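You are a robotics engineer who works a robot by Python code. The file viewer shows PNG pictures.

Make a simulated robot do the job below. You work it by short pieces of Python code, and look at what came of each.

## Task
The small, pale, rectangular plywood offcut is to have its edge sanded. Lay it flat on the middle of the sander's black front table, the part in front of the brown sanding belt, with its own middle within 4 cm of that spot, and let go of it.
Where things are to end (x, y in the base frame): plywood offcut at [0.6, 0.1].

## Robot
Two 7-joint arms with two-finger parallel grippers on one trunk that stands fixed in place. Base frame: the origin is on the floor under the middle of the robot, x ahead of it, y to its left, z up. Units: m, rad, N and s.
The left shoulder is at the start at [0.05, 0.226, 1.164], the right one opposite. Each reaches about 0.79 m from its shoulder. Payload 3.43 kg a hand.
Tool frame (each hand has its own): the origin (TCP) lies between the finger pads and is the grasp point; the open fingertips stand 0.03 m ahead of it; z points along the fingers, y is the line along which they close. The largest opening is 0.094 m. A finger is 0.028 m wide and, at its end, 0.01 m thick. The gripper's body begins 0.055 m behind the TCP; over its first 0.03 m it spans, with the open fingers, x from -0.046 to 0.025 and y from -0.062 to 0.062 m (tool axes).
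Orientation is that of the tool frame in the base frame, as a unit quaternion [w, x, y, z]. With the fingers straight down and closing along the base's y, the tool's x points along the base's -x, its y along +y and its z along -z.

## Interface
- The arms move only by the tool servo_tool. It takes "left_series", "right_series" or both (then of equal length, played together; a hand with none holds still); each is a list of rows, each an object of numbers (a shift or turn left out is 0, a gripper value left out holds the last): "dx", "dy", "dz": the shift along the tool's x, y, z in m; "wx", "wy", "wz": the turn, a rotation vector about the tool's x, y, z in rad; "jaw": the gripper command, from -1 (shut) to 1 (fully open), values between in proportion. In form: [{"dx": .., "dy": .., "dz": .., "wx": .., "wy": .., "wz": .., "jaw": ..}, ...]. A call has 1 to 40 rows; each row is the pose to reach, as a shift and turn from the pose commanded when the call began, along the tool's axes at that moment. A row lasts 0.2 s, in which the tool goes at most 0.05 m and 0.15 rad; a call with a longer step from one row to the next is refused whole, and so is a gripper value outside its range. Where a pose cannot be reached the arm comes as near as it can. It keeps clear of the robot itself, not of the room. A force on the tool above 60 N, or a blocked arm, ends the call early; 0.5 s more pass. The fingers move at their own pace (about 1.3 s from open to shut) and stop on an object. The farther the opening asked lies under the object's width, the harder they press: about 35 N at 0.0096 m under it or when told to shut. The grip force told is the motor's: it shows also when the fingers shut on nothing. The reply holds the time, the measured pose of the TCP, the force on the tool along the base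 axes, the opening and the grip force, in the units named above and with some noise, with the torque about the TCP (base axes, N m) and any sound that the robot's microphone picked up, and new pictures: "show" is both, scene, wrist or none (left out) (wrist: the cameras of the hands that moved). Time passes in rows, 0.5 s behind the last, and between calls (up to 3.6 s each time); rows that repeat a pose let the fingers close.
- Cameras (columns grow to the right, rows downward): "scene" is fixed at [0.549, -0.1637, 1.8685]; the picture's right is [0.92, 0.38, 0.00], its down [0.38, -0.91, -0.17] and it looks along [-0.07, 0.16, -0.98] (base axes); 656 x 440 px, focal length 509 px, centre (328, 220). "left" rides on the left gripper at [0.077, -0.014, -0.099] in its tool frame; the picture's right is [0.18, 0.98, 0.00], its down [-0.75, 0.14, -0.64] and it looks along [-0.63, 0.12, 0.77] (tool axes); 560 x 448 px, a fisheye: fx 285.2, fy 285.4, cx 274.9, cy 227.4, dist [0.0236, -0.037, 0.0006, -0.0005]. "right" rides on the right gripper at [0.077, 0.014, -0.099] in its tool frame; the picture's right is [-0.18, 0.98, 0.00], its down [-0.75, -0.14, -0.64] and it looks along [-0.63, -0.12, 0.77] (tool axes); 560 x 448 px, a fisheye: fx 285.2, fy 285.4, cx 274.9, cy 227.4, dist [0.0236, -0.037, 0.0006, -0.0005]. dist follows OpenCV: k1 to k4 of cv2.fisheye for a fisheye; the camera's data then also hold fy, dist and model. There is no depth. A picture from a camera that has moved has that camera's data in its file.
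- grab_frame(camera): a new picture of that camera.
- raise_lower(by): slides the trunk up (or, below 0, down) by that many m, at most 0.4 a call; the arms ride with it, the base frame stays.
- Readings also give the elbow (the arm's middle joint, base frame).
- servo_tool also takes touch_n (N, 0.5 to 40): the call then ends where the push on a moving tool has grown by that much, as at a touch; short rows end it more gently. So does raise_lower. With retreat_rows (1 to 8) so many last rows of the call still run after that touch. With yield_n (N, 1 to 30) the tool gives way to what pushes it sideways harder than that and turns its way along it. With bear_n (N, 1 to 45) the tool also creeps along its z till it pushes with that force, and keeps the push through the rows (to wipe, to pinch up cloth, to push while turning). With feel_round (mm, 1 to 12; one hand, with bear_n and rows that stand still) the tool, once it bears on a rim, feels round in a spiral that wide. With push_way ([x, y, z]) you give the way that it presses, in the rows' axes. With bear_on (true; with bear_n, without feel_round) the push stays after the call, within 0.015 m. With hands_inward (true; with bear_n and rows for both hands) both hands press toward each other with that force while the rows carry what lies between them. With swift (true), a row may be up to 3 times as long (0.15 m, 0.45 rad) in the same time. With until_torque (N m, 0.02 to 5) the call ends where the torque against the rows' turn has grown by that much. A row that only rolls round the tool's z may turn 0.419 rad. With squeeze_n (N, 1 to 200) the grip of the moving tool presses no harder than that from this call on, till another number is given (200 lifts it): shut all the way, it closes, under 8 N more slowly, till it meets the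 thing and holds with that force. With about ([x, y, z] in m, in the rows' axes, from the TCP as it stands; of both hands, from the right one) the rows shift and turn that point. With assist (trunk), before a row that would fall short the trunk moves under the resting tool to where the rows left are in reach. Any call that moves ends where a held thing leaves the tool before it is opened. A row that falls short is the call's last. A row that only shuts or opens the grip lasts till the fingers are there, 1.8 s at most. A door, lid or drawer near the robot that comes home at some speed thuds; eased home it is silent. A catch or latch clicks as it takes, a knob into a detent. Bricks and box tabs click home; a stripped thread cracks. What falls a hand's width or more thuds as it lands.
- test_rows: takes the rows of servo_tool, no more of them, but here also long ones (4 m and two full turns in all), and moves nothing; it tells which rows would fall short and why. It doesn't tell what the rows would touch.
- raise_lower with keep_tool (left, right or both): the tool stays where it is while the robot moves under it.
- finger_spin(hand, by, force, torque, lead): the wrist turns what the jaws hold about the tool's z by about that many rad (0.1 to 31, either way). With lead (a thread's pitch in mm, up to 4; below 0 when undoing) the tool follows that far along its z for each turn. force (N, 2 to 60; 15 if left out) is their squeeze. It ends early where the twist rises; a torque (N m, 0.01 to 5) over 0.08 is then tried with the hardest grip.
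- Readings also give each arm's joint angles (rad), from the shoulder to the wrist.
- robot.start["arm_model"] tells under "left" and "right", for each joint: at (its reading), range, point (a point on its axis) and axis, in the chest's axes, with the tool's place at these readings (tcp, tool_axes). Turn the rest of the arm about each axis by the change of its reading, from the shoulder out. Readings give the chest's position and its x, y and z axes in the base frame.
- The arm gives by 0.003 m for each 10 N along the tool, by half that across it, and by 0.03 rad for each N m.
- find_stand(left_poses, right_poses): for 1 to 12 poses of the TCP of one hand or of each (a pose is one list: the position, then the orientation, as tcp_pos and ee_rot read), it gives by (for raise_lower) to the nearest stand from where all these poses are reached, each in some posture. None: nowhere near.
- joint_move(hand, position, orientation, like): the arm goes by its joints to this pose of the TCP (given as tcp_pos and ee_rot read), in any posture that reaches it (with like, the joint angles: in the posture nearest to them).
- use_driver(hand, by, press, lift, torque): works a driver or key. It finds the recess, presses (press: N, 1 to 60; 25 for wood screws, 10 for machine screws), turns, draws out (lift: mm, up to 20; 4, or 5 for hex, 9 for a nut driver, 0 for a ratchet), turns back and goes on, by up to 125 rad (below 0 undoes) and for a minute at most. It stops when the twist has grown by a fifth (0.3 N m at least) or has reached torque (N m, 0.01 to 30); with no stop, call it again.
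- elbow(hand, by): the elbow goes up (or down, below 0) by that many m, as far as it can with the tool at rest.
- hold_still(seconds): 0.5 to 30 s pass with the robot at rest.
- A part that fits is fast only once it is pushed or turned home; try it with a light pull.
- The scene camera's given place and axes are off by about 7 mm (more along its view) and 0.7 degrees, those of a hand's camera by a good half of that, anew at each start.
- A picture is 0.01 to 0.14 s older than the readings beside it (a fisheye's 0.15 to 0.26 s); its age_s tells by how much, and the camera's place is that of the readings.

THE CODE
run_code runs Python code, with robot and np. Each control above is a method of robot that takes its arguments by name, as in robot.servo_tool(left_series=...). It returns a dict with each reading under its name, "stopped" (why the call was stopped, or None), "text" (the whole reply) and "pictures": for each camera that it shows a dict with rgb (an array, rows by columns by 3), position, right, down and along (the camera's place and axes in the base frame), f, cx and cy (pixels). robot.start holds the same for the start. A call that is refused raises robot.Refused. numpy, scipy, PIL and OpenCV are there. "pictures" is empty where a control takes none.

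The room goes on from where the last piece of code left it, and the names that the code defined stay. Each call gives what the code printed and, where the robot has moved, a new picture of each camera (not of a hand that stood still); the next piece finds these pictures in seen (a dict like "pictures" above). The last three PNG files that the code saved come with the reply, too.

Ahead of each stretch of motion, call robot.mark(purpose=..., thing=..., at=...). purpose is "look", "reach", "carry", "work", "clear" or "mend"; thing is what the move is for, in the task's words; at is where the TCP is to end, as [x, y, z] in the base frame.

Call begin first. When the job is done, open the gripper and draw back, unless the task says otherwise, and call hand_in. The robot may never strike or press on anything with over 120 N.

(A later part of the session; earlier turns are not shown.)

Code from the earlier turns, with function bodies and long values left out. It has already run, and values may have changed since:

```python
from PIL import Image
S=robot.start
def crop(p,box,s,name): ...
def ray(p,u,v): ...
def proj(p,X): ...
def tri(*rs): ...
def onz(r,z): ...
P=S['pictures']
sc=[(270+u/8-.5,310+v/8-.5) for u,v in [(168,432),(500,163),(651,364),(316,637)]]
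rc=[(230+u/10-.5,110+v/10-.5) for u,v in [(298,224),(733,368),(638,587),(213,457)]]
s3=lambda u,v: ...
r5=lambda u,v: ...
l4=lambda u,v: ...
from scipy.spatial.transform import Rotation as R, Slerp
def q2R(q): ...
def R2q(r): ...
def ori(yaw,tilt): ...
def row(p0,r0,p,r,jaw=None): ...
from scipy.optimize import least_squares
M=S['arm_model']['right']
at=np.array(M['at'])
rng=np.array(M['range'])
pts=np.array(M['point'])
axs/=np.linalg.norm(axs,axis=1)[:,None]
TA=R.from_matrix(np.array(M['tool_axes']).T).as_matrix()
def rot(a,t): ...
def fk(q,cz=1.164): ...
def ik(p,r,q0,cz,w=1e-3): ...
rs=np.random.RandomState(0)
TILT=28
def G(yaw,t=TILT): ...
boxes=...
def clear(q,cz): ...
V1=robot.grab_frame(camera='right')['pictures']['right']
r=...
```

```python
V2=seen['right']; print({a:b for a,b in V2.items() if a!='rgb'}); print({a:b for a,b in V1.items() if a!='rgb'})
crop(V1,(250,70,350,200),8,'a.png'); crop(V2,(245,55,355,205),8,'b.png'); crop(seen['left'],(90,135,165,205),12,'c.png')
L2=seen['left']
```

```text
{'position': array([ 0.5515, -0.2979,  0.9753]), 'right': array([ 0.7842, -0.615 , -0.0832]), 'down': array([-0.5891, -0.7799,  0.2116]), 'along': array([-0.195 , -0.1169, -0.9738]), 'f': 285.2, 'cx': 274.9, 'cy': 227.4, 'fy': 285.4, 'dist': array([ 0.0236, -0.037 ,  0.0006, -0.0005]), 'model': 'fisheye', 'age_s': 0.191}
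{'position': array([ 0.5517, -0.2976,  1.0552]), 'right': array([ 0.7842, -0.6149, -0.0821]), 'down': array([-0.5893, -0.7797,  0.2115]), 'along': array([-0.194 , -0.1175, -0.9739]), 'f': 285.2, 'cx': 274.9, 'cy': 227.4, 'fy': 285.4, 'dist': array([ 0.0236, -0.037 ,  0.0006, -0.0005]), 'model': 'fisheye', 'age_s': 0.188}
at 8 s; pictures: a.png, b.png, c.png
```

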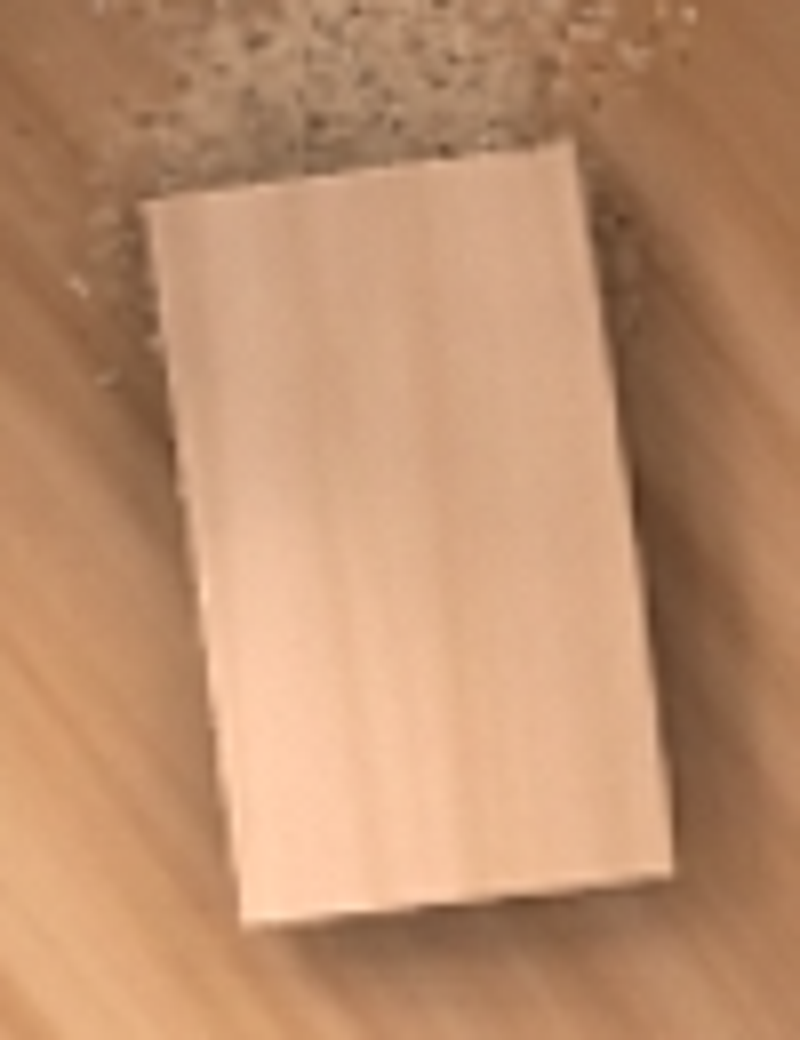

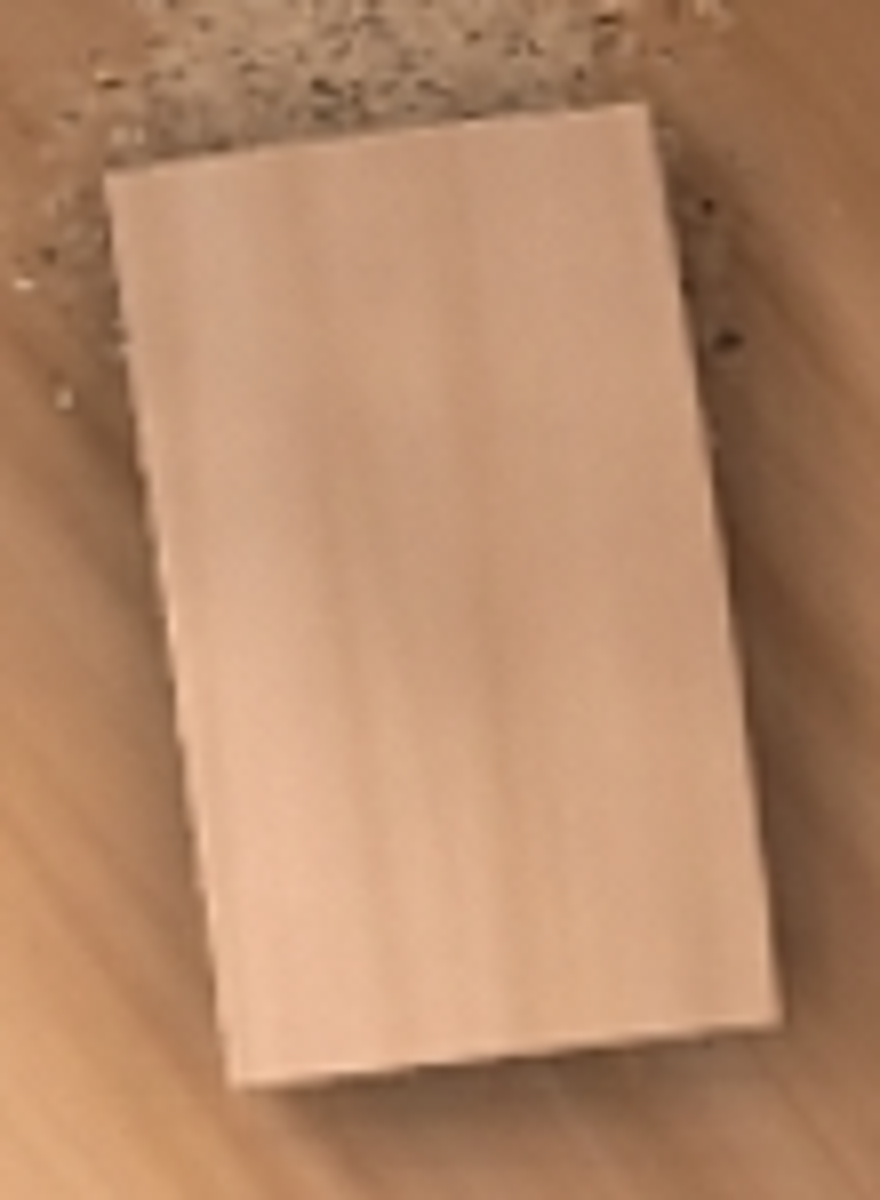

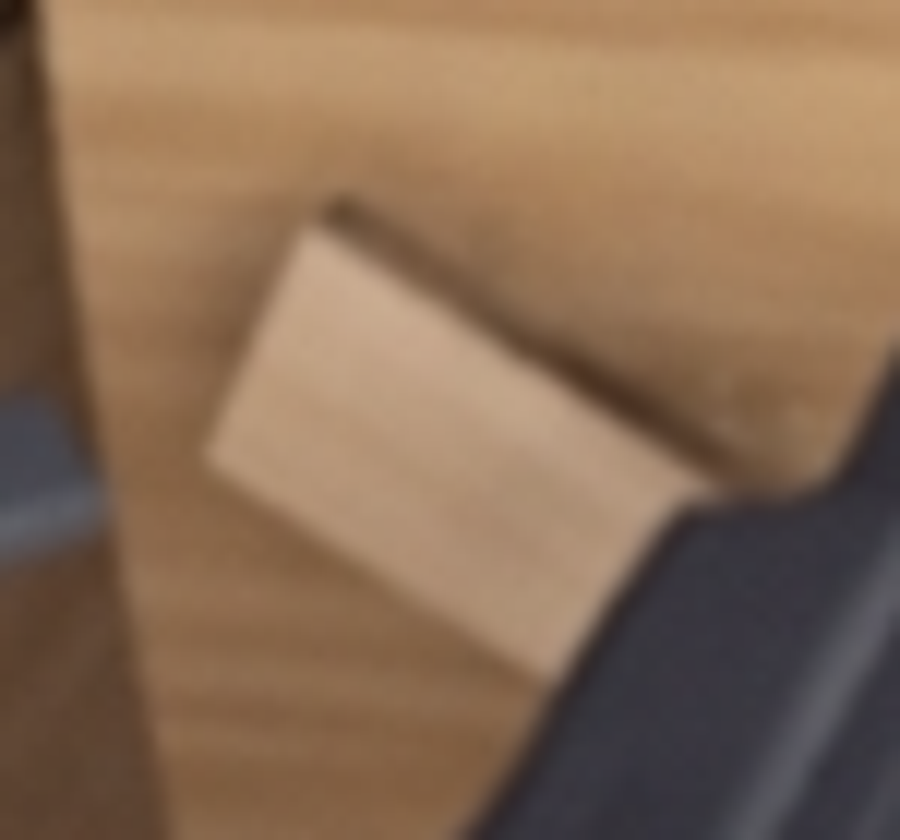

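```python
c1=[(250+u/8-.5,70+v/8-.5) for u,v in [(242,925),(143,202),(574,143),(675,874)]]
c2=[(245+u/8-.5,55+v/8-.5) for u,v in [(229,1088),(104,176),(648,101),(783,1021)]]
def rect(x):
    cx,cy,z,a,Lx,W=x[:6]; u=np.array([np.cos(a),np.sin(a),0]); n=np.array([np.sin(a),-np.cos(a),0]); c=np.array([cx,cy,z])
    return [c-u*Lx/2-n*W/2,c+u*Lx/2-n*W/2,c+u*Lx/2+n*W/2,c-u*Lx/2+n*W/2]
def adj(p,e):
    B=np.array([p['right'],p['down'],p['along']]).T; B2=B@R.from_rotvec(e[:3]).as_matrix(); q=dict(p)
    q['right'],q['down'],q['along']=B2.T; q['position']=p['position']+B@e[3:6]; return q
views=[(P['right'],rc),(V1,c1),(V2,c2)]
def res(x):
    o=[(proj(adj(p,x[6:12]),X)-uv)/.6 for p,cs in views for X,uv in zip(rect(x),cs)]
    o+=[(proj(adj(P['scene'],x[12:18]),X)-uv)/.4 for X,uv in zip(rect(x),sc)]
    return np.r_[np.ravel(o),x[6:9]/.005,x[9:12]/.003,x[12:15]/.009,x[15:18]/.007]
s=least_squares(res,np.r_[.577,-.268,.675,1.07,.12,.07,np.zeros(12)]); print(s.x,np.degrees(s.x[3]),np.abs(s.fun).max(),np.sqrt(np.diag(np.linalg.inv(s.jac.T@s.jac)))[:6])
X0=s.x
for z in (.66,.67,.68):
    c=np.array([onz(ray(V2,*u),z) for u in c2]); print(z,c.mean(0),[np.linalg.norm(c[i]-c[(i+1)%4]).round(4) for i in range(4)])
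A=rect(X0)[0]
print('px per 10mm',(proj(L2,A-[0,0,.01])-proj(L2,A))*12,(proj(P['right'],A-[0,0,.01])-proj(P['right'],A))*10)
print('bench corner',tri(ray(adj(P['right'],X0[6:12]),225.7,112),ray(adj(V1,X0[6:12]),278,253),ray(adj(V2,X0[6:12]),271,274.5)))
p0=np.array(r['right_tcp_pos']); r0=G(61.3)
rows=[row(p0,r0,[.572,-.277,.69],G(61.3)),row(p0,r0,[.56,-.28,1.08],G(55)),row(p0,r0,[.592,.095,1.08],G(31)),row(p0,r0,[.592,.095,1.03],G(31))]
print(robot.test_rows(right_series=rows)['text'])
```

```text
[ 0.5746 -0.269   0.689   1.0462  0.1191  0.0697 -0.0036 -0.0067 -0.0036
  0.0012  0.0014  0.0007  0.0017  0.0018  0.0079  0.     -0.001  -0.0013] 59.943903956474074 1.3366796768868485 [0.0015 0.0011 0.0046 0.0053 0.0012 0.0008]
0.66 [ 0.5792 -0.2643  0.66  ] [np.float64(0.1311), np.float64(0.0766), np.float64(0.1318), np.float64(0.0774)]
0.67 [ 0.5783 -0.2654  0.67  ] [np.float64(0.127), np.float64(0.0742), np.float64(0.1276), np.float64(0.0749)]
0.68 [ 0.5774 -0.2664  0.68  ] [np.float64(0.1228), np.float64(0.0718), np.float64(0.1234), np.float64(0.0725)]
px per 10mm [ 21.6068 -21.2574] [  2.0694 -13.8572]
bench corner (array([ 0.4505, -0.378 ,  0.6669]), [0.0002, 0.0014, 0.0012])
every row is in reach
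at 8 s; pictures: scene
```

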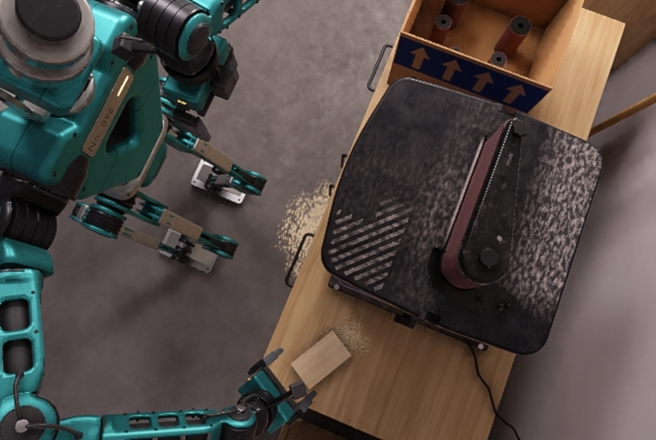

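```python
def path_rows(p0,r0,pts_,r1,n,jaw=None):
    # smooth (eased) run along a dense polyline
    pts_=np.array(pts_); d=np.r_[0,np.cumsum(np.linalg.norm(np.diff(pts_,axis=0),axis=1))]
    v=np.minimum(1,np.minimum((np.arange(n)+.7)/2.5,(n-np.arange(n)-.4)/3)); ss=np.cumsum(v)/v.sum()
    sl=Slerp([0,1],R.concatenate([r0,r1]))
    return [row(p0,r0,[np.interp(s*d[-1],d,pts_[:,k]) for k in range(3)],sl(min(s,1)),jaw) for s in ss]
def bez(*c,n=60):
    c=[np.array(x,float) for x in c]; t=np.linspace(0,1,n)[:,None]
    while len(c)>1: c=[a*(1-t)+b*t for a,b in zip(c,c[1:])]
    return c[0]
def cur(r): return np.array(r['right_tcp_pos']),q2R(r['right_ee_rot'])
def brief(r): print('\n'.join(l for l in r['text'].split('\n') if not l.startswith(('left','chest axes'))),'\nstopped:',r['stopped'])
p0,r0=cur(r)
rows=path_rows(p0,r0,bez(p0,[.567,-.279,.79],[.571,-.276,.735]),G(60),6,jaw=1)
r=robot.servo_tool(right_series=rows); brief(r)
```

```text
clock: 9.2
right_tcp_pos: [0.5719, -0.2774, 0.7349]
right_ee_rot: [-0.122, 0.84, 0.487, 0.208]
right_contact_force: [0.1, 0.9, 0.8]
right_ft_torque: [-0.03, 0.02, 0.01]
right_width: 0.0941
right_finger_force: 0.1
right_joint angles: [1.491, 0.744, -2.114, 1.124, -0.843, 0.696, -1.058]
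right_elbow: [0.2825, -0.4143, 1.0551]
right joints allow a turn about the tool's z of: [4.363, -2.094]
trunk travel left (down, up): [-0.112, 0.155]
chest position: [0.0005, 0.0002, 1.0837] 
stopped: None
at 9 s; pictures: scene, right
```

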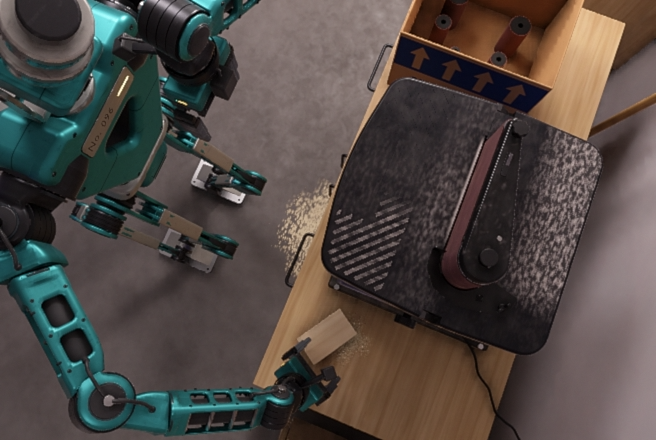

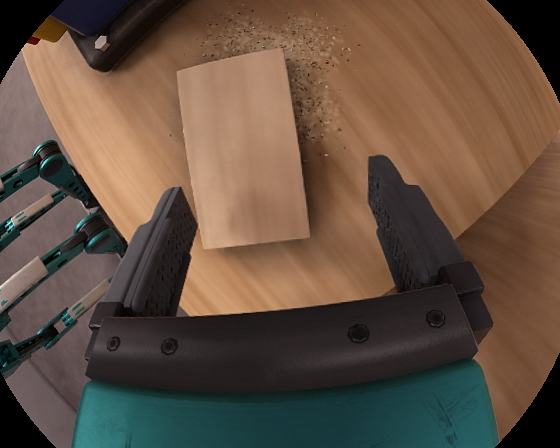

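```python
V3=seen['right']; S3=seen['scene']
g=robot.grab_frame(camera='right'); V4=g['pictures']['right']; print(g['text'][:200])
crop(V3,(160,35,330,265),5,'a.png'); crop(V4,(160,35,330,265),5,'b.png'); crop(S3,(270,290,380,400),8,'c.png')
```

```text
taken
at 9 s; pictures: a.png, b.png, c.png
```

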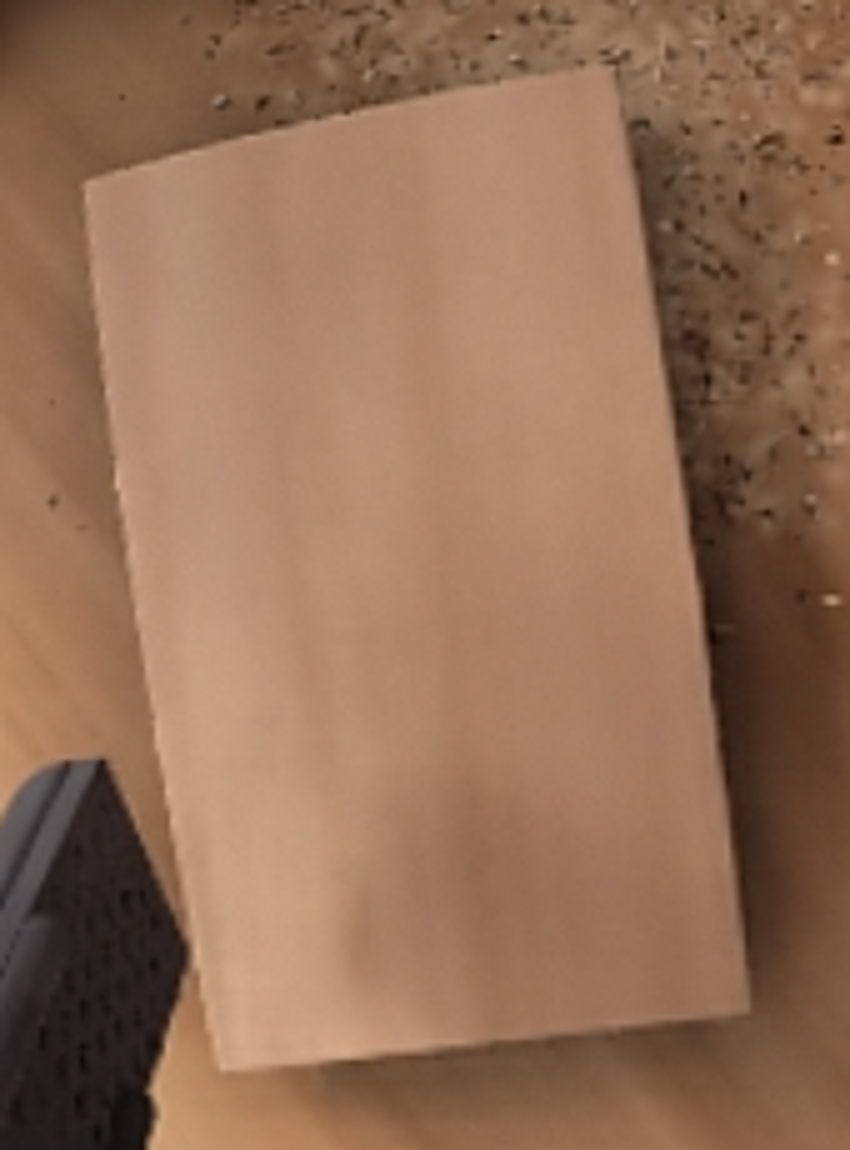

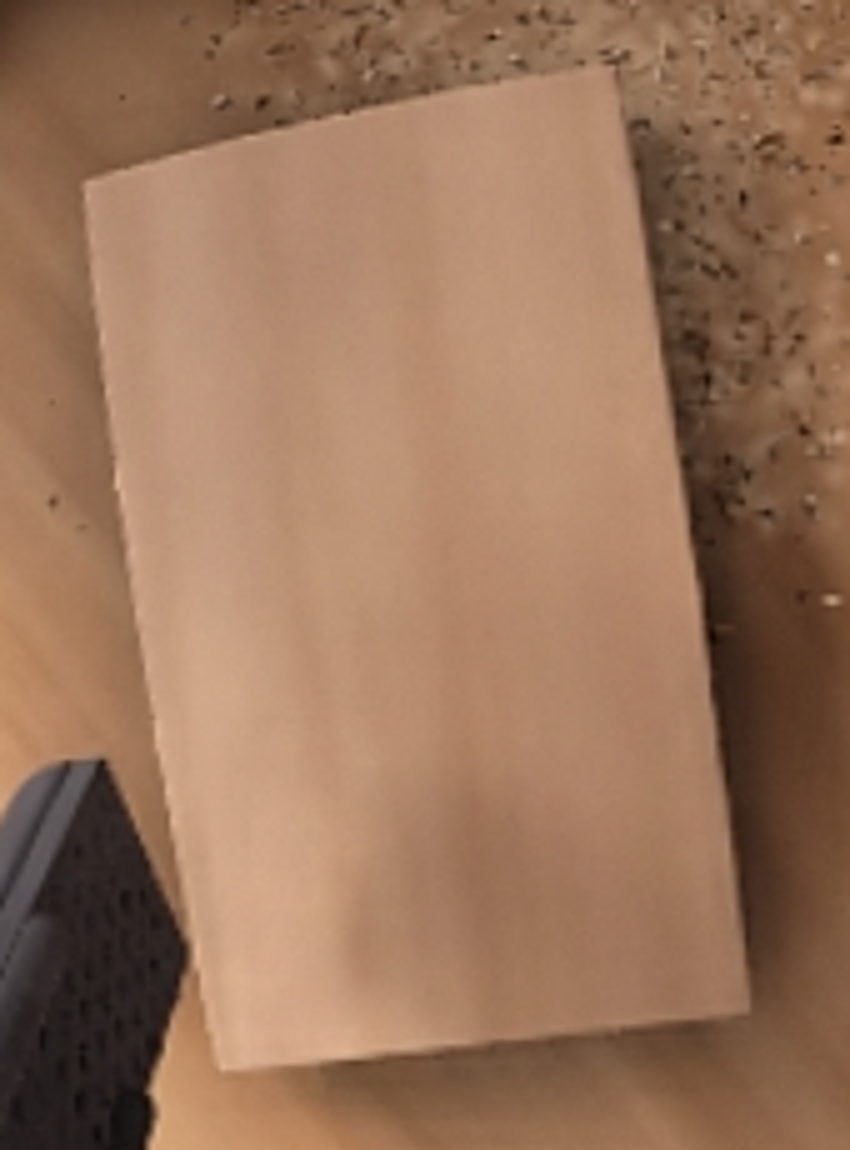

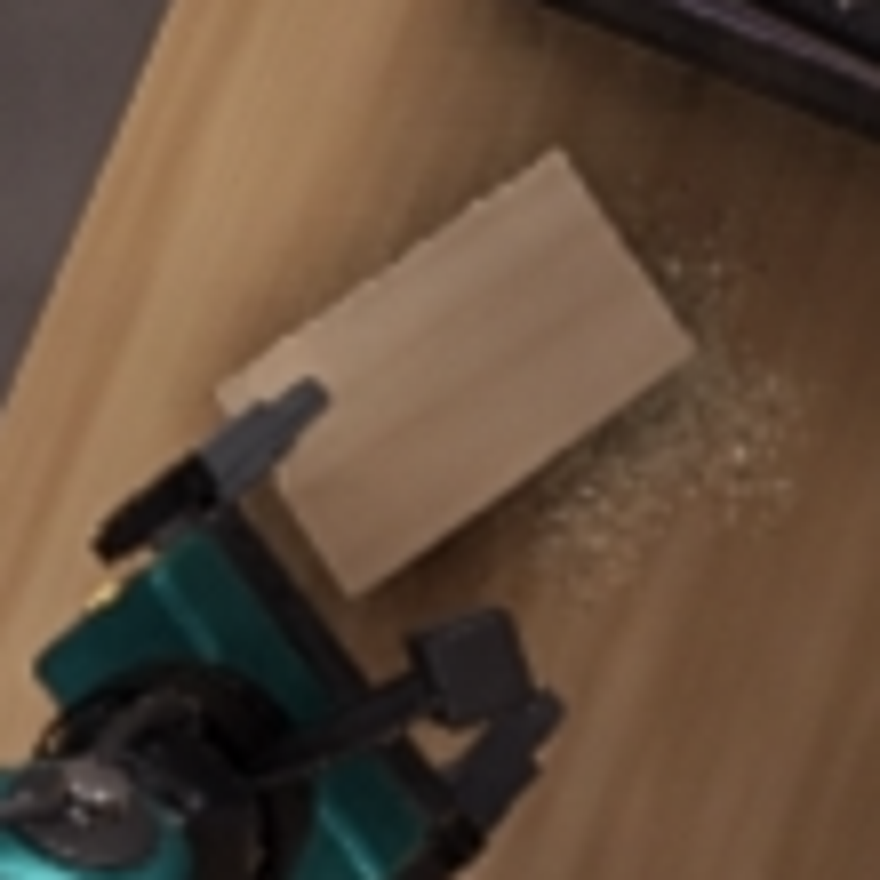

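```python
c3=[(160+u/5-.5,35+v/5-.5) for u,v in [(220,1072),(82,183),(613,63),(751,1012)]]
sc3=[(270+u/8-.5,290+v/8-.5) for u,v in [(214,395),(559,146),(697,349),(352,600)]]
def res2(x):
    y=np.array([x[18],x[19],x[2],x[20],x[4],x[5]])
    o=[(proj(adj(V4,x[6:12]),X)-uv)/.6 for X,uv in zip(rect(y),c3)]+[(proj(adj(S3,x[12:18]),X)-uv)/.4 for X,uv in zip(rect(y),sc3)]
    return np.r_[res(x),np.ravel(o)]
s=least_squares(res2,np.r_[X0,.565,-.22,1.0]); X1=s.x; print(X1,np.degrees(X1[20]),np.abs(s.fun).max())
c=np.array([onz(ray(V4,*u),X1[2]) for u in c3]); print(c,c.mean(0),[np.linalg.norm(c[i]-c[(i+1)%4]).round(4) for i in range(4)])
p0,r0=cur(r)
for sy in (-1,1):
  for sx in (-1,1):
    X=p0+r0.apply([sx*.014,sy*.047,.03]); print(X,proj(V4,X),proj(adj(V4,X1[6:12]),X))
print('sander base corner',tri(ray(V4,100,71),ray(V2,179,53),ray(V1,203,73),r5(78,172)))
print('switch box',tri(ray(V1,172,48),ray(V2,143,26),r5(200,262)))
```

```text
[ 0.5758 -0.2629  0.6923  1.0246  0.119   0.0694 -0.0241  0.0121  0.0299
 -0.0123 -0.0113 -0.0068  0.0029  0.0056  0.0162  0.0004  0.0042  0.0129
  0.571  -0.2207  1.0031] 57.472937727162005 7.146821315894272
[[ 0.5144 -0.2669  0.6923]
 [ 0.5736 -0.167   0.6923]
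 [ 0.632  -0.2016  0.6923]
 [ 0.5722 -0.3016  0.6923]] [ 0.573  -0.2343  0.6923] [np.float64(0.1162), np.float64(0.0679), np.float64(0.1165), np.float64(0.0675)]
[ 0.5319 -0.2526  0.7019] [203.3329 217.6191] [222.5988 231.2877]
[ 0.5442 -0.2311  0.715 ] [186.7147 177.0845] [206.8643 194.0416]
[ 0.6135 -0.2992  0.7017] [365.6861 193.3725] [378.1268 204.6604]
[ 0.6258 -0.2778  0.7148] [365.1624 147.6616] [379.058  163.2562]
sander base corner (array([ 0.5287, -0.1048,  0.6751]), [0.004, 0.0012, 0.0047, 0.0026])
switch box (array([ 0.5338, -0.0761,  0.7438]), [0.0105, 0.0147, 0.0251])
at 9 s; pictures: none, as the robot has not moved
```

```python
print(V3['age_s'],V4['age_s'],S3['age_s'])
r=robot.hold_still(seconds=0.5); brief(r)
V4=robot.grab_frame(camera='right')['pictures']['right']; S3=robot.grab_frame(camera='scene')['pictures']['scene']
crop(V4,(150,25,320,255),5,'b.png'); crop(S3,(270,290,380,400),8,'c.png')
```

```text
0.189 0.189 0.113
clock: 9.8
right_tcp_pos: [0.5718, -0.2776, 0.7348]
right_ee_rot: [-0.122, 0.84, 0.487, 0.208]
right_contact_force: [0.9, -0.1, 0.0]
right_mean force: [0.04, 0.09, 0.28]
right_ft_torque: [0.0, 0.05, 0.03]
right_width: 0.0941
right_finger_force: 0.0
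right_joint angles: [1.492, 0.744, -2.114, 1.126, -0.843, 0.696, -1.056]
right_elbow: [0.2847, -0.4193, 1.0544]
trunk travel left (down, up): [-0.112, 0.155]
chest position: [0.0005, 0.0002, 1.0837] 
stopped: None
at 10 s; pictures: scene, b.png, c.png
```

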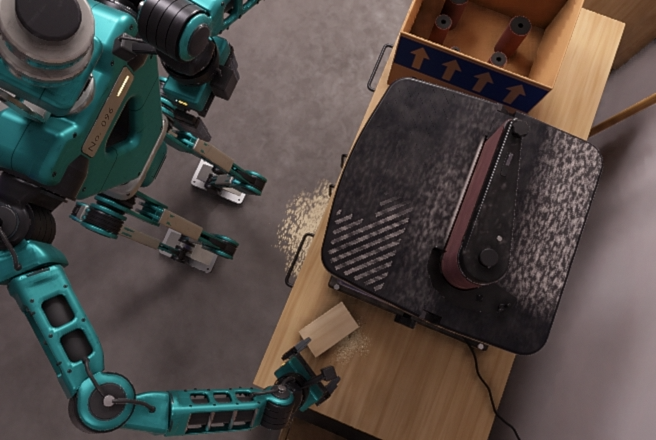

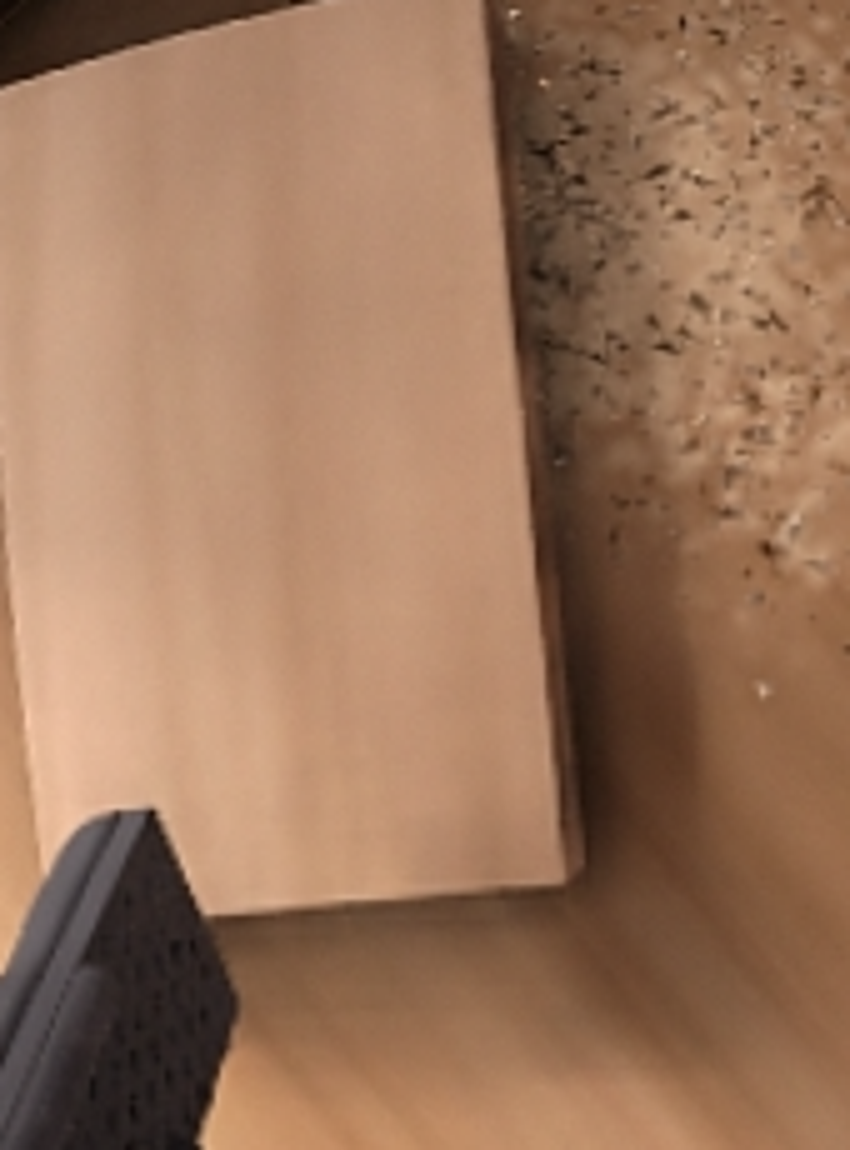

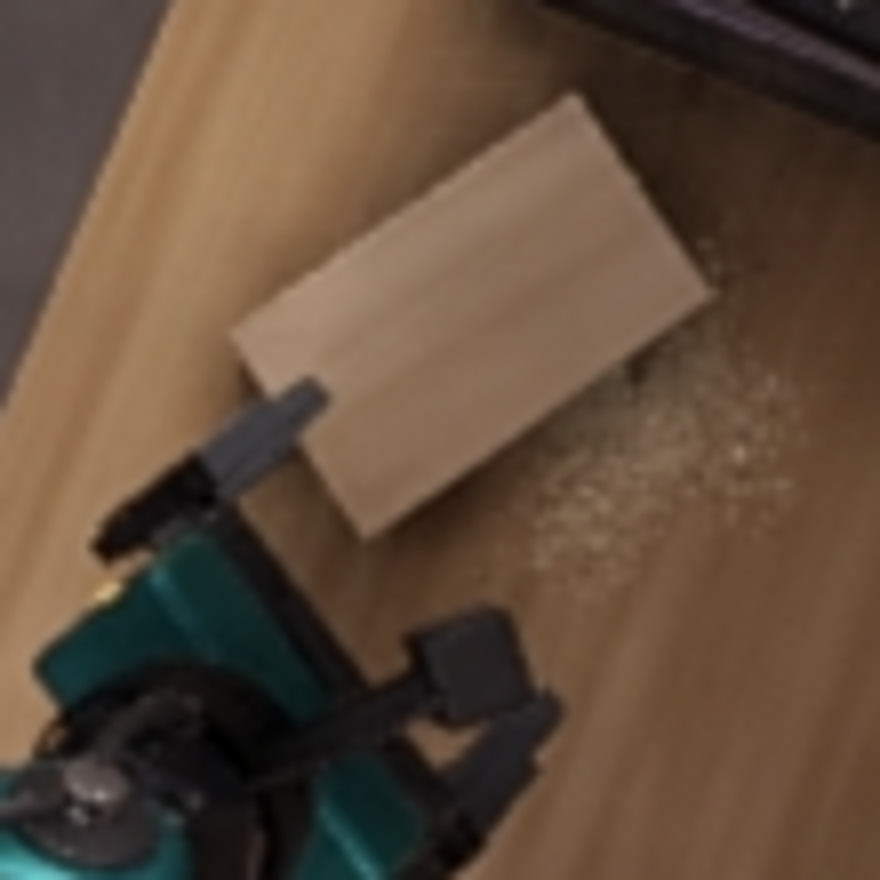

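```python
Va,Sa=V4,S3
r=robot.hold_still(seconds=0.5)
V4=robot.grab_frame(camera='right')['pictures']['right']; S3=robot.grab_frame(camera='scene')['pictures']['scene']
print((np.abs(V4['rgb'].astype(int)-Va['rgb']).max(2)>30).sum(),(np.abs(S3['rgb'].astype(int)-Sa['rgb']).max(2)[290:400,270:380]>25).sum())
Image.fromarray(V4['rgb']).save('a.png'); crop(V4,(120,5,290,225),5,'b.png'); crop(S3,(270,290,380,400),8,'c.png')
```

```text
244 10
at 10 s; pictures: scene, a.png, b.png, c.png
```

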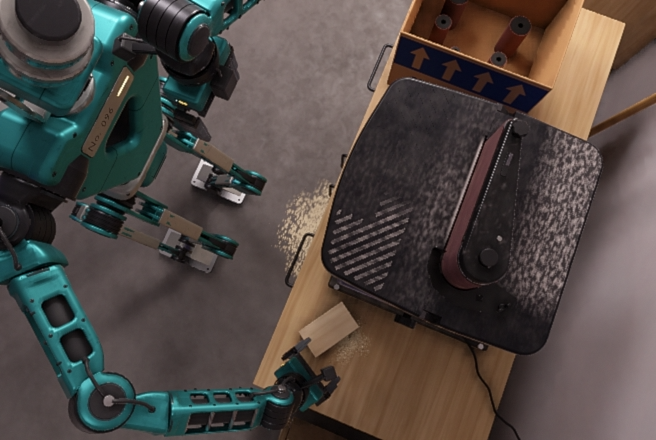

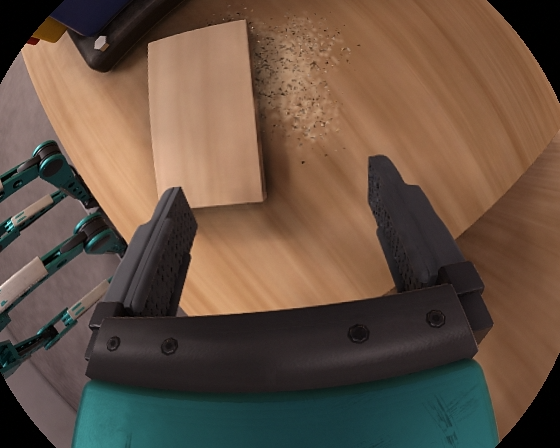

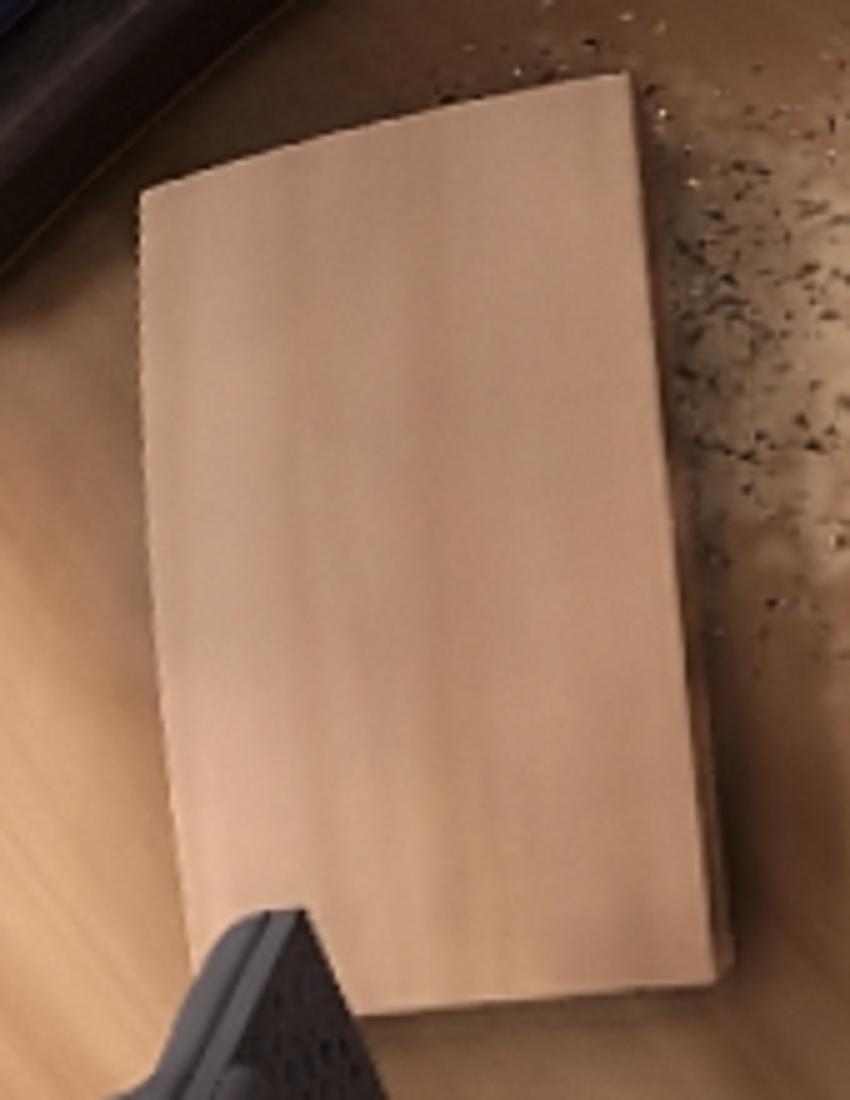

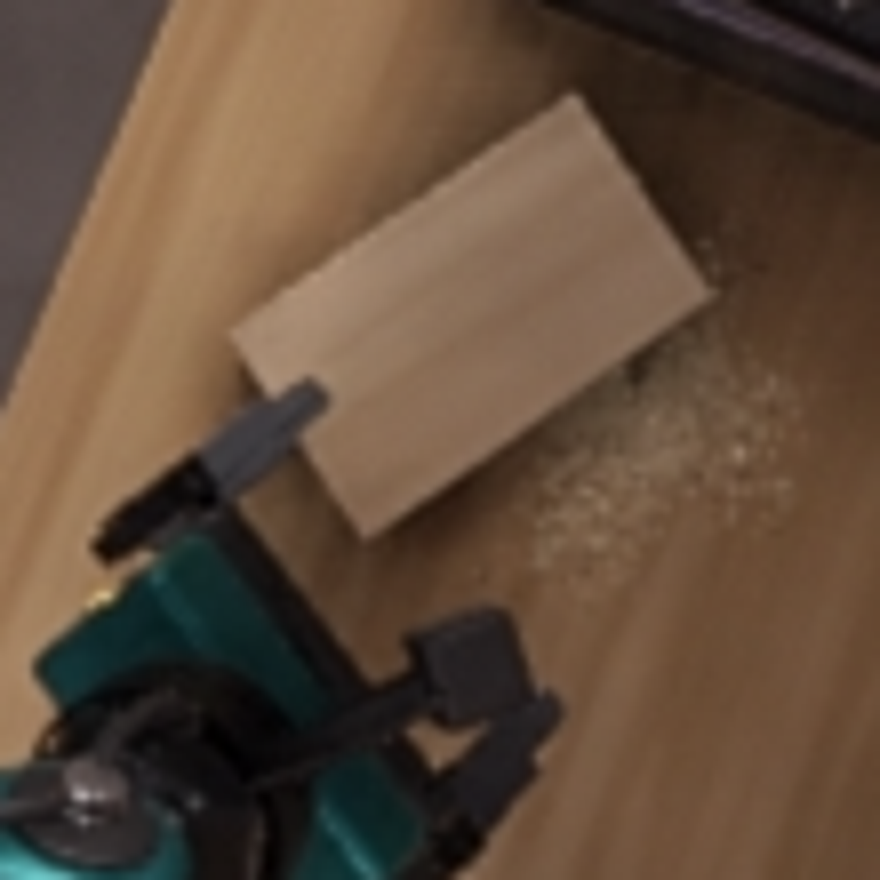

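```python
c3=[None]+[(120+u/5-.5,5+v/5-.5) for u,v in [(139,192),(629,71),(715,984)]]
sc3=[(270+u/8-.5,290+v/8-.5) for u,v in [(229,334),(577,92),(714,295),(366,541)]]
def res2(x):
    y=np.array([x[18],x[19],x[2],x[20],x[4],x[5]])
    o=[(proj(adj(V4,x[6:12]),X)-uv)/.6 for X,uv in zip(rect(y),c3) if uv]+[(proj(adj(S3,x[12:18]),X)-uv)/.4 for X,uv in zip(rect(y),sc3)]
    return np.r_[res(x),np.ravel(o)]
s=least_squares(res2,np.r_[X0,.565,-.22,1.0]); X1=s.x; print(X1,np.degrees(X1[20]),np.abs(s.fun).max())
Va=adj(V4,X1[6:12])
c=np.array([onz(ray(Va,*u),X1[2]) for u in c3[1:]]); print(c,(c[0]+c[2])/2,np.linalg.norm(np.diff(c,axis=0),axis=1))
for t in (.009,.012,.015,.018): print(t,(proj(Va,c[2]-[0,0,t])+.5-[120,5])*5)
print('sander base corner',tri(ray(Va,100,71),ray(adj(V2,X1[6:12]),179,53),ray(adj(V1,X1[6:12]),203,73)))
p0,r0=cur(r)
for sy in (-1,1):
  for sx in (-1,1):
    X=p0+r0.apply([sx*.014,sy*.047,.03]); print(X,proj(Va,X))
```

```text
[ 0.5745 -0.269   0.6897  1.0463  0.119   0.0695 -0.0039 -0.0066 -0.0038
  0.0011  0.0013  0.0005  0.0016  0.0019  0.0084 -0.0001 -0.0008 -0.0004
  0.5656 -0.2005  0.9854] 56.46029279679196 1.3193070058026302
[[ 0.5695 -0.1315  0.6897]
 [ 0.6273 -0.1703  0.6897]
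 [ 0.5616 -0.2694  0.6897]] [ 0.5655 -0.2005  0.6897] [0.0696 0.1189]
0.009 [724.8916 974.9272]
0.012 [727.9508 972.0671]
0.015 [730.9138 969.2979]
0.018 [733.7849 966.6154]
sander base corner (array([ 0.5291, -0.1174,  0.6913]), [0.0012, 0.001, 0.0007])
[ 0.5318 -0.2529  0.7019] [203.1544 213.9485]
[ 0.5441 -0.2314  0.715 ] [186.5193 173.1861]
[ 0.6134 -0.2995  0.7017] [365.8537 189.9832]
[ 0.6257 -0.2781  0.7148] [365.1895 143.8909]
at 10 s; pictures: none, as the robot has not moved
```

```python
for uv,sy in [((181,187),-1),((198,226),-1),((368,157),1),((368,205),1)]:
    o,d=ray(Va,*uv); o=r0.inv().apply(o-p0); d=r0.inv().apply(d); X=o+d*(sy*.047-o[1])/d[1]; print(X,r0.apply(X))
YAW=56.5; u=np.array([np.cos(np.radians(YAW)),np.sin(np.radians(YAW)),0]); gp=np.array([.5656,-.2005,.706])-.008*u
robot.mark(purpose='reach',thing='plywood offcut',at=gp.tolist())
rows=path_rows(p0,r0,bez(p0,[gp[0],gp[1]-.008,.738],[gp[0],gp[1],.728]),G(YAW),5,jaw=1)
r=robot.servo_tool(right_series=rows); brief(r)
```

```text
[ 0.0129 -0.047   0.0178] [-0.031   0.0405 -0.0095]
[-0.0129 -0.047   0.0176] [-0.0424  0.0207 -0.0215]
[0.009 0.047 0.025] [ 0.0505 -0.0062 -0.018 ]
[-0.0207  0.047   0.0249] [ 0.0374 -0.029  -0.0318]
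clock: 11.5
right_tcp_pos: [0.5608, -0.2059, 0.7291]
right_ee_rot: [-0.113, 0.856, 0.458, 0.212]
right_contact_force: [0.1, 0.4, -0.1]
right_ft_torque: [-0.05, 0.01, 0.02]
right_width: 0.0941
right_finger_force: 0.1
right_joint angles: [1.548, 0.649, -2.211, 1.293, -1.012, 0.517, -0.681]
right_elbow: [0.3009, -0.3934, 1.0657]
right joints allow a turn about the tool's z of: [4.014, -2.443]
trunk travel left (down, up): [-0.112, 0.155]
chest position: [0.0005, 0.0003, 1.0841] 
stopped: None
at 12 s; pictures: scene, right
```

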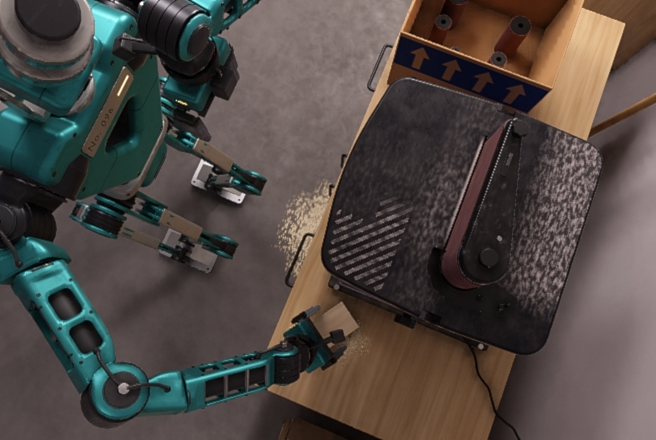

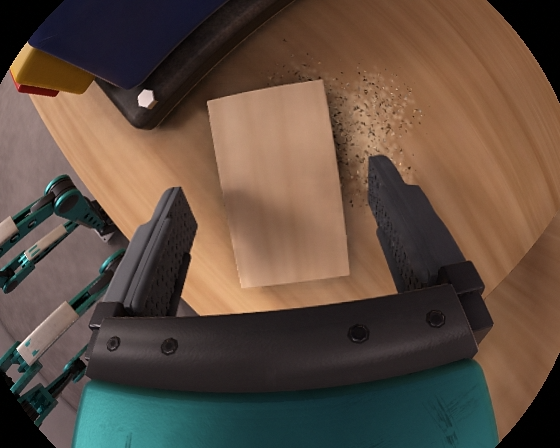

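```python
p0,r0=cur(r)
print(np.mean([onz(ray(adj(seen['right'],X1[6:12]),*uv),X1[2]) for uv in [(241,287),(207,101),(323,79),(349,275)]],0))
rows=[row(p0,r0,[gp[0],gp[1],z],G(YAW),1) for z in (.724,.719,.714,.710,.707,.705,.703)]
r=robot.servo_tool(right_series=rows,touch_n=4); brief(r)
```

```text
[ 0.5659 -0.1977  0.6897]
clock: 13.2
right_tcp_pos: [0.5606, -0.2085, 0.7008]
right_ee_rot: [-0.114, 0.855, 0.459, 0.215]
right_contact_force: [0.5, -0.7, 0.1]
right_ft_torque: [0.0, 0.02, 0.02]
right_width: 0.0941
right_finger_force: 0.1
right_joint angles: [1.464, 0.634, -2.176, 1.23, -1.0, 0.49, -0.74]
right_elbow: [0.3012, -0.3916, 1.0442]
right joints allow a turn about the tool's z of: [4.189, -2.269]
trunk travel left (down, up): [-0.112, 0.155]
chest position: [0.0005, 0.0002, 1.0841] 
stopped: None
at 13 s; pictures: scene, right
```

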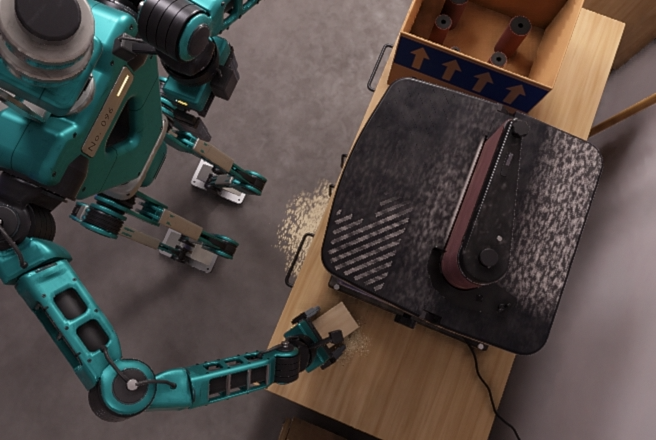

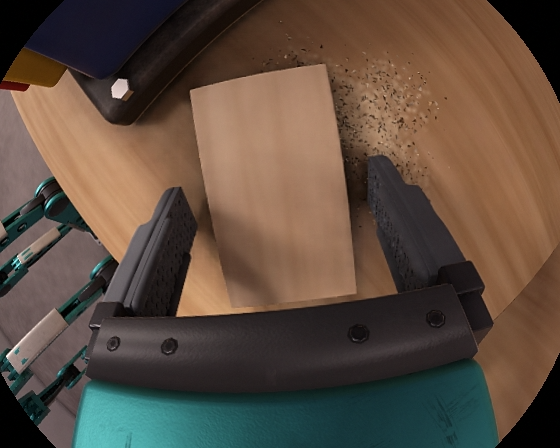

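```python
r=robot.servo_tool(right_series=[{'jaw':-1}]); brief(r)
```

```text
clock: 14.5
right_tcp_pos: [0.5606, -0.2085, 0.7009]
right_ee_rot: [-0.113, 0.855, 0.458, 0.216]
right_contact_force: [0.8, 0.2, 0.1]
right_mean force: [0.07, -0.01, 0.19]
right_ft_torque: [0.04, 0.02, 0.03]
right_width: 0.0692
right_finger_force: 34.3
right_joint angles: [1.464, 0.634, -2.178, 1.23, -1.0, 0.49, -0.74]
right_elbow: [0.3012, -0.3916, 1.0442]
right joints allow a turn about the tool's z of: [4.189, -2.269]
trunk travel left (down, up): [-0.112, 0.155]
chest position: [0.0005, 0.0002, 1.0841] 
stopped: None
at 15 s; pictures: scene, right
```

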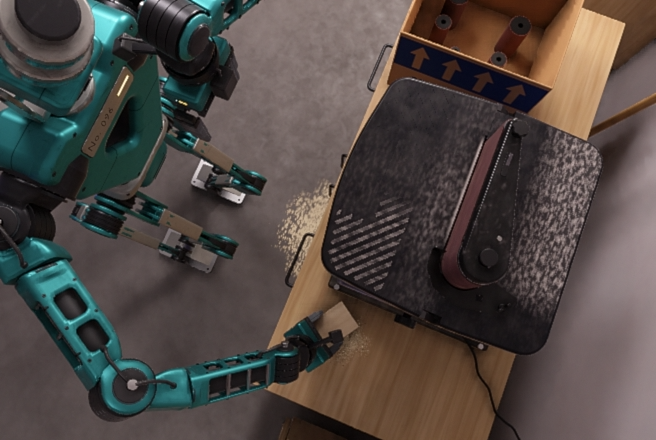

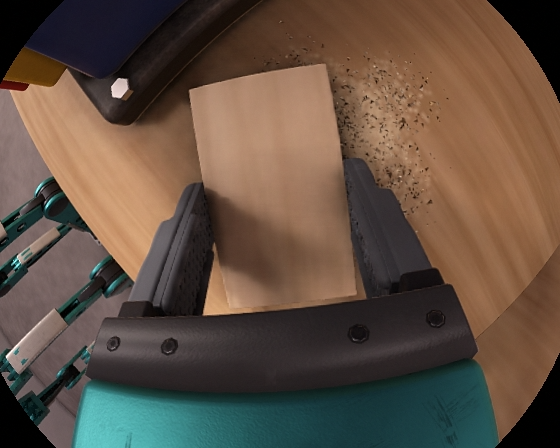

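```python
Vg=seen['right']; pg,rg=cur(r)
Ps,Pr=adj(P['scene'],X1[12:18]),adj(P['right'],X1[6:12])
for a,b in [((417,636),(565,411)),((543,611),(642,550)),((858,408),(905,745))]:
    print(tri(ray(Ps,200+a[0]/3-.5,a[1]/3-.5),ray(Pr,320+b[0]/5-.5,90+b[1]/5-.5)))
for uv in [(390,815),(530,890),(660,955),(620,236),(440,500),(740,745),(858,408)]: print(onz(ray(Ps,200+uv[0]/3-.5,uv[1]/3-.5),1.005))
YP=31; dR=R.from_euler('z',YP-YAW,degrees=True); rp=dR*rg
off=dR.apply([.005,.009,0]); pp=np.array([.6,.1,1.062])-off; print(pp)
curve=np.vstack([bez(pg,pg+[0,0,.07],[.55,-.25,.80],[.55,-.25,.95]),bez([.55,-.25,.95],[.55,-.25,1.07],[.553,-.23,1.105],[.565,-.12,1.105])[1:],bez([.565,-.12,1.105],[.577,-.02,1.105],[pp[0],pp[1]-.01,1.10],pp)[1:]])
rows=path_rows(pg,rg,curve,rp,22)
cor=rg.inv().apply(np.array(rect([.5656,-.2,.671,np.radians(YAW),.12,.07]))-pg)
for w in rows:
    p=pg+rg.apply([w['dx'],w['dy'],w['dz']]); rr=rg*R.from_rotvec([w['wx'],w['wy'],w['wz']]); c=p+rr.apply(cor); print(p,'ymax %.3f xmax %.3f zmin %.3f'%(c[:,1].max(),c[:,0].max(),c[:,2].min()))
print(robot.test_rows(right_series=rows+[row(pg,rg,pp-[0,0,.04],rp)])['text'])
```

```text
(array([0.5021, 0.0004, 1.0045]), [0.0006, 0.0006])
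(array([0.564 , 0.0418, 1.0039]), [0.0008, 0.0008])
(array([0.6938, 0.2239, 1.0053]), [0.0018, 0.0018])
[ 0.5267 -0.1014  1.005 ]
[ 0.615  -0.1107  1.005 ]
[ 0.6948 -0.1168  1.005 ]
[0.5241 0.2745 1.005 ]
[0.4846 0.0801 1.005 ]
[0.6962 0.0104 1.005 ]
[0.6929 0.2257 1.005 ]
[0.5916 0.094  1.062 ]
[ 0.5605 -0.2088  0.7113] ymax -0.131 xmax 0.628 zmin 0.681
[ 0.5597 -0.2122  0.7362] ymax -0.135 xmax 0.628 zmin 0.706
[ 0.5572 -0.2219  0.7718] ymax -0.145 xmax 0.626 zmin 0.742
[ 0.5544 -0.2326  0.8072] ymax -0.156 xmax 0.624 zmin 0.777
[ 0.5523 -0.241   0.8432] ymax -0.164 xmax 0.623 zmin 0.813
[ 0.5509 -0.2464  0.8798] ymax -0.170 xmax 0.622 zmin 0.850
[ 0.5502 -0.2493  0.9167] ymax -0.173 xmax 0.622 zmin 0.887
[ 0.55   -0.25    0.9538] ymax -0.175 xmax 0.623 zmin 0.924
[ 0.5502 -0.2489  0.9908] ymax -0.174 xmax 0.623 zmin 0.961
[ 0.5507 -0.2446  1.0276] ymax -0.170 xmax 0.625 zmin 0.998
[ 0.5522 -0.2328  1.0625] ymax -0.159 xmax 0.627 zmin 1.033
[ 0.5552 -0.2075  1.0888] ymax -0.134 xmax 0.630 zmin 1.059
[ 0.5591 -0.173   1.101 ] ymax -0.100 xmax 0.635 zmin 1.071
[ 0.5632 -0.1364  1.1047] ymax -0.064 xmax 0.639 zmin 1.075
[ 0.5675 -0.0996  1.1049] ymax -0.028 xmax 0.644 zmin 1.075
[ 0.5721 -0.0628  1.1043] ymax 0.008 xmax 0.649 zmin 1.074
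[ 0.5767 -0.0261  1.1026] ymax 0.043 xmax 0.654 zmin 1.073
[0.5815 0.0105 1.0992] ymax 0.079 xmax 0.659 zmin 1.069
[0.5861 0.0466 1.0927] ymax 0.115 xmax 0.663 zmin 1.063
[0.5899 0.0765 1.0817] ymax 0.144 xmax 0.667 zmin 1.052
[0.5914 0.0911 1.0688] ymax 0.158 xmax 0.669 zmin 1.039
[0.5916 0.094  1.062 ] ymax 0.160 xmax 0.669 zmin 1.032
every row is in reach
at 15 s; pictures: scene
```

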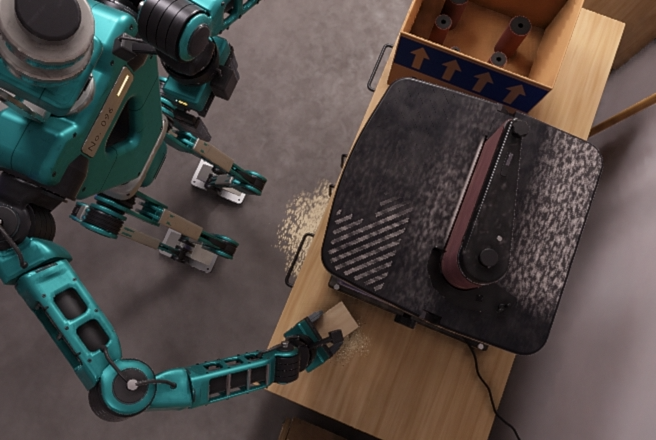

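```python
pp=np.array([.598,.1,1.055])-off
curve=np.vstack([bez(pg,pg+[0,0,.07],[.55,-.25,.80],[.55,-.25,.95]),bez([.55,-.25,.95],[.55,-.25,1.07],[.553,-.23,1.10],[.565,-.12,1.10])[1:],bez([.565,-.12,1.10],[.577,-.02,1.10],[pp[0],pp[1]-.01,1.095],pp)[1:]])
rows=path_rows(pg,rg,curve,rp,24)
robot.mark(purpose='carry',thing='plywood offcut',at=[float(pp[0]),float(pp[1]),1.035])
r=robot.servo_tool(right_series=rows); brief(r)
```

```text
clock: 19.8
right_tcp_pos: [0.5906, 0.0926, 1.0573]
right_ee_rot: [-0.063, 0.935, 0.258, 0.234]
right_contact_force: [-0.7, -1.1, -1.5]
right_ft_torque: [0.0, -0.02, 0.0]
right_width: 0.0692
right_finger_force: 35.6
right_joint angles: [2.082, -0.124, -2.026, 0.894, -1.042, 1.077, 0.393]
right_elbow: [0.3153, -0.1695, 1.2229]
right joints allow a turn about the tool's z of: [2.793, -3.316]
trunk travel left (down, up): [-0.112, 0.155]
chest position: [0.0006, 0.0002, 1.0835] 
stopped: None
at 20 s; pictures: scene, right
```

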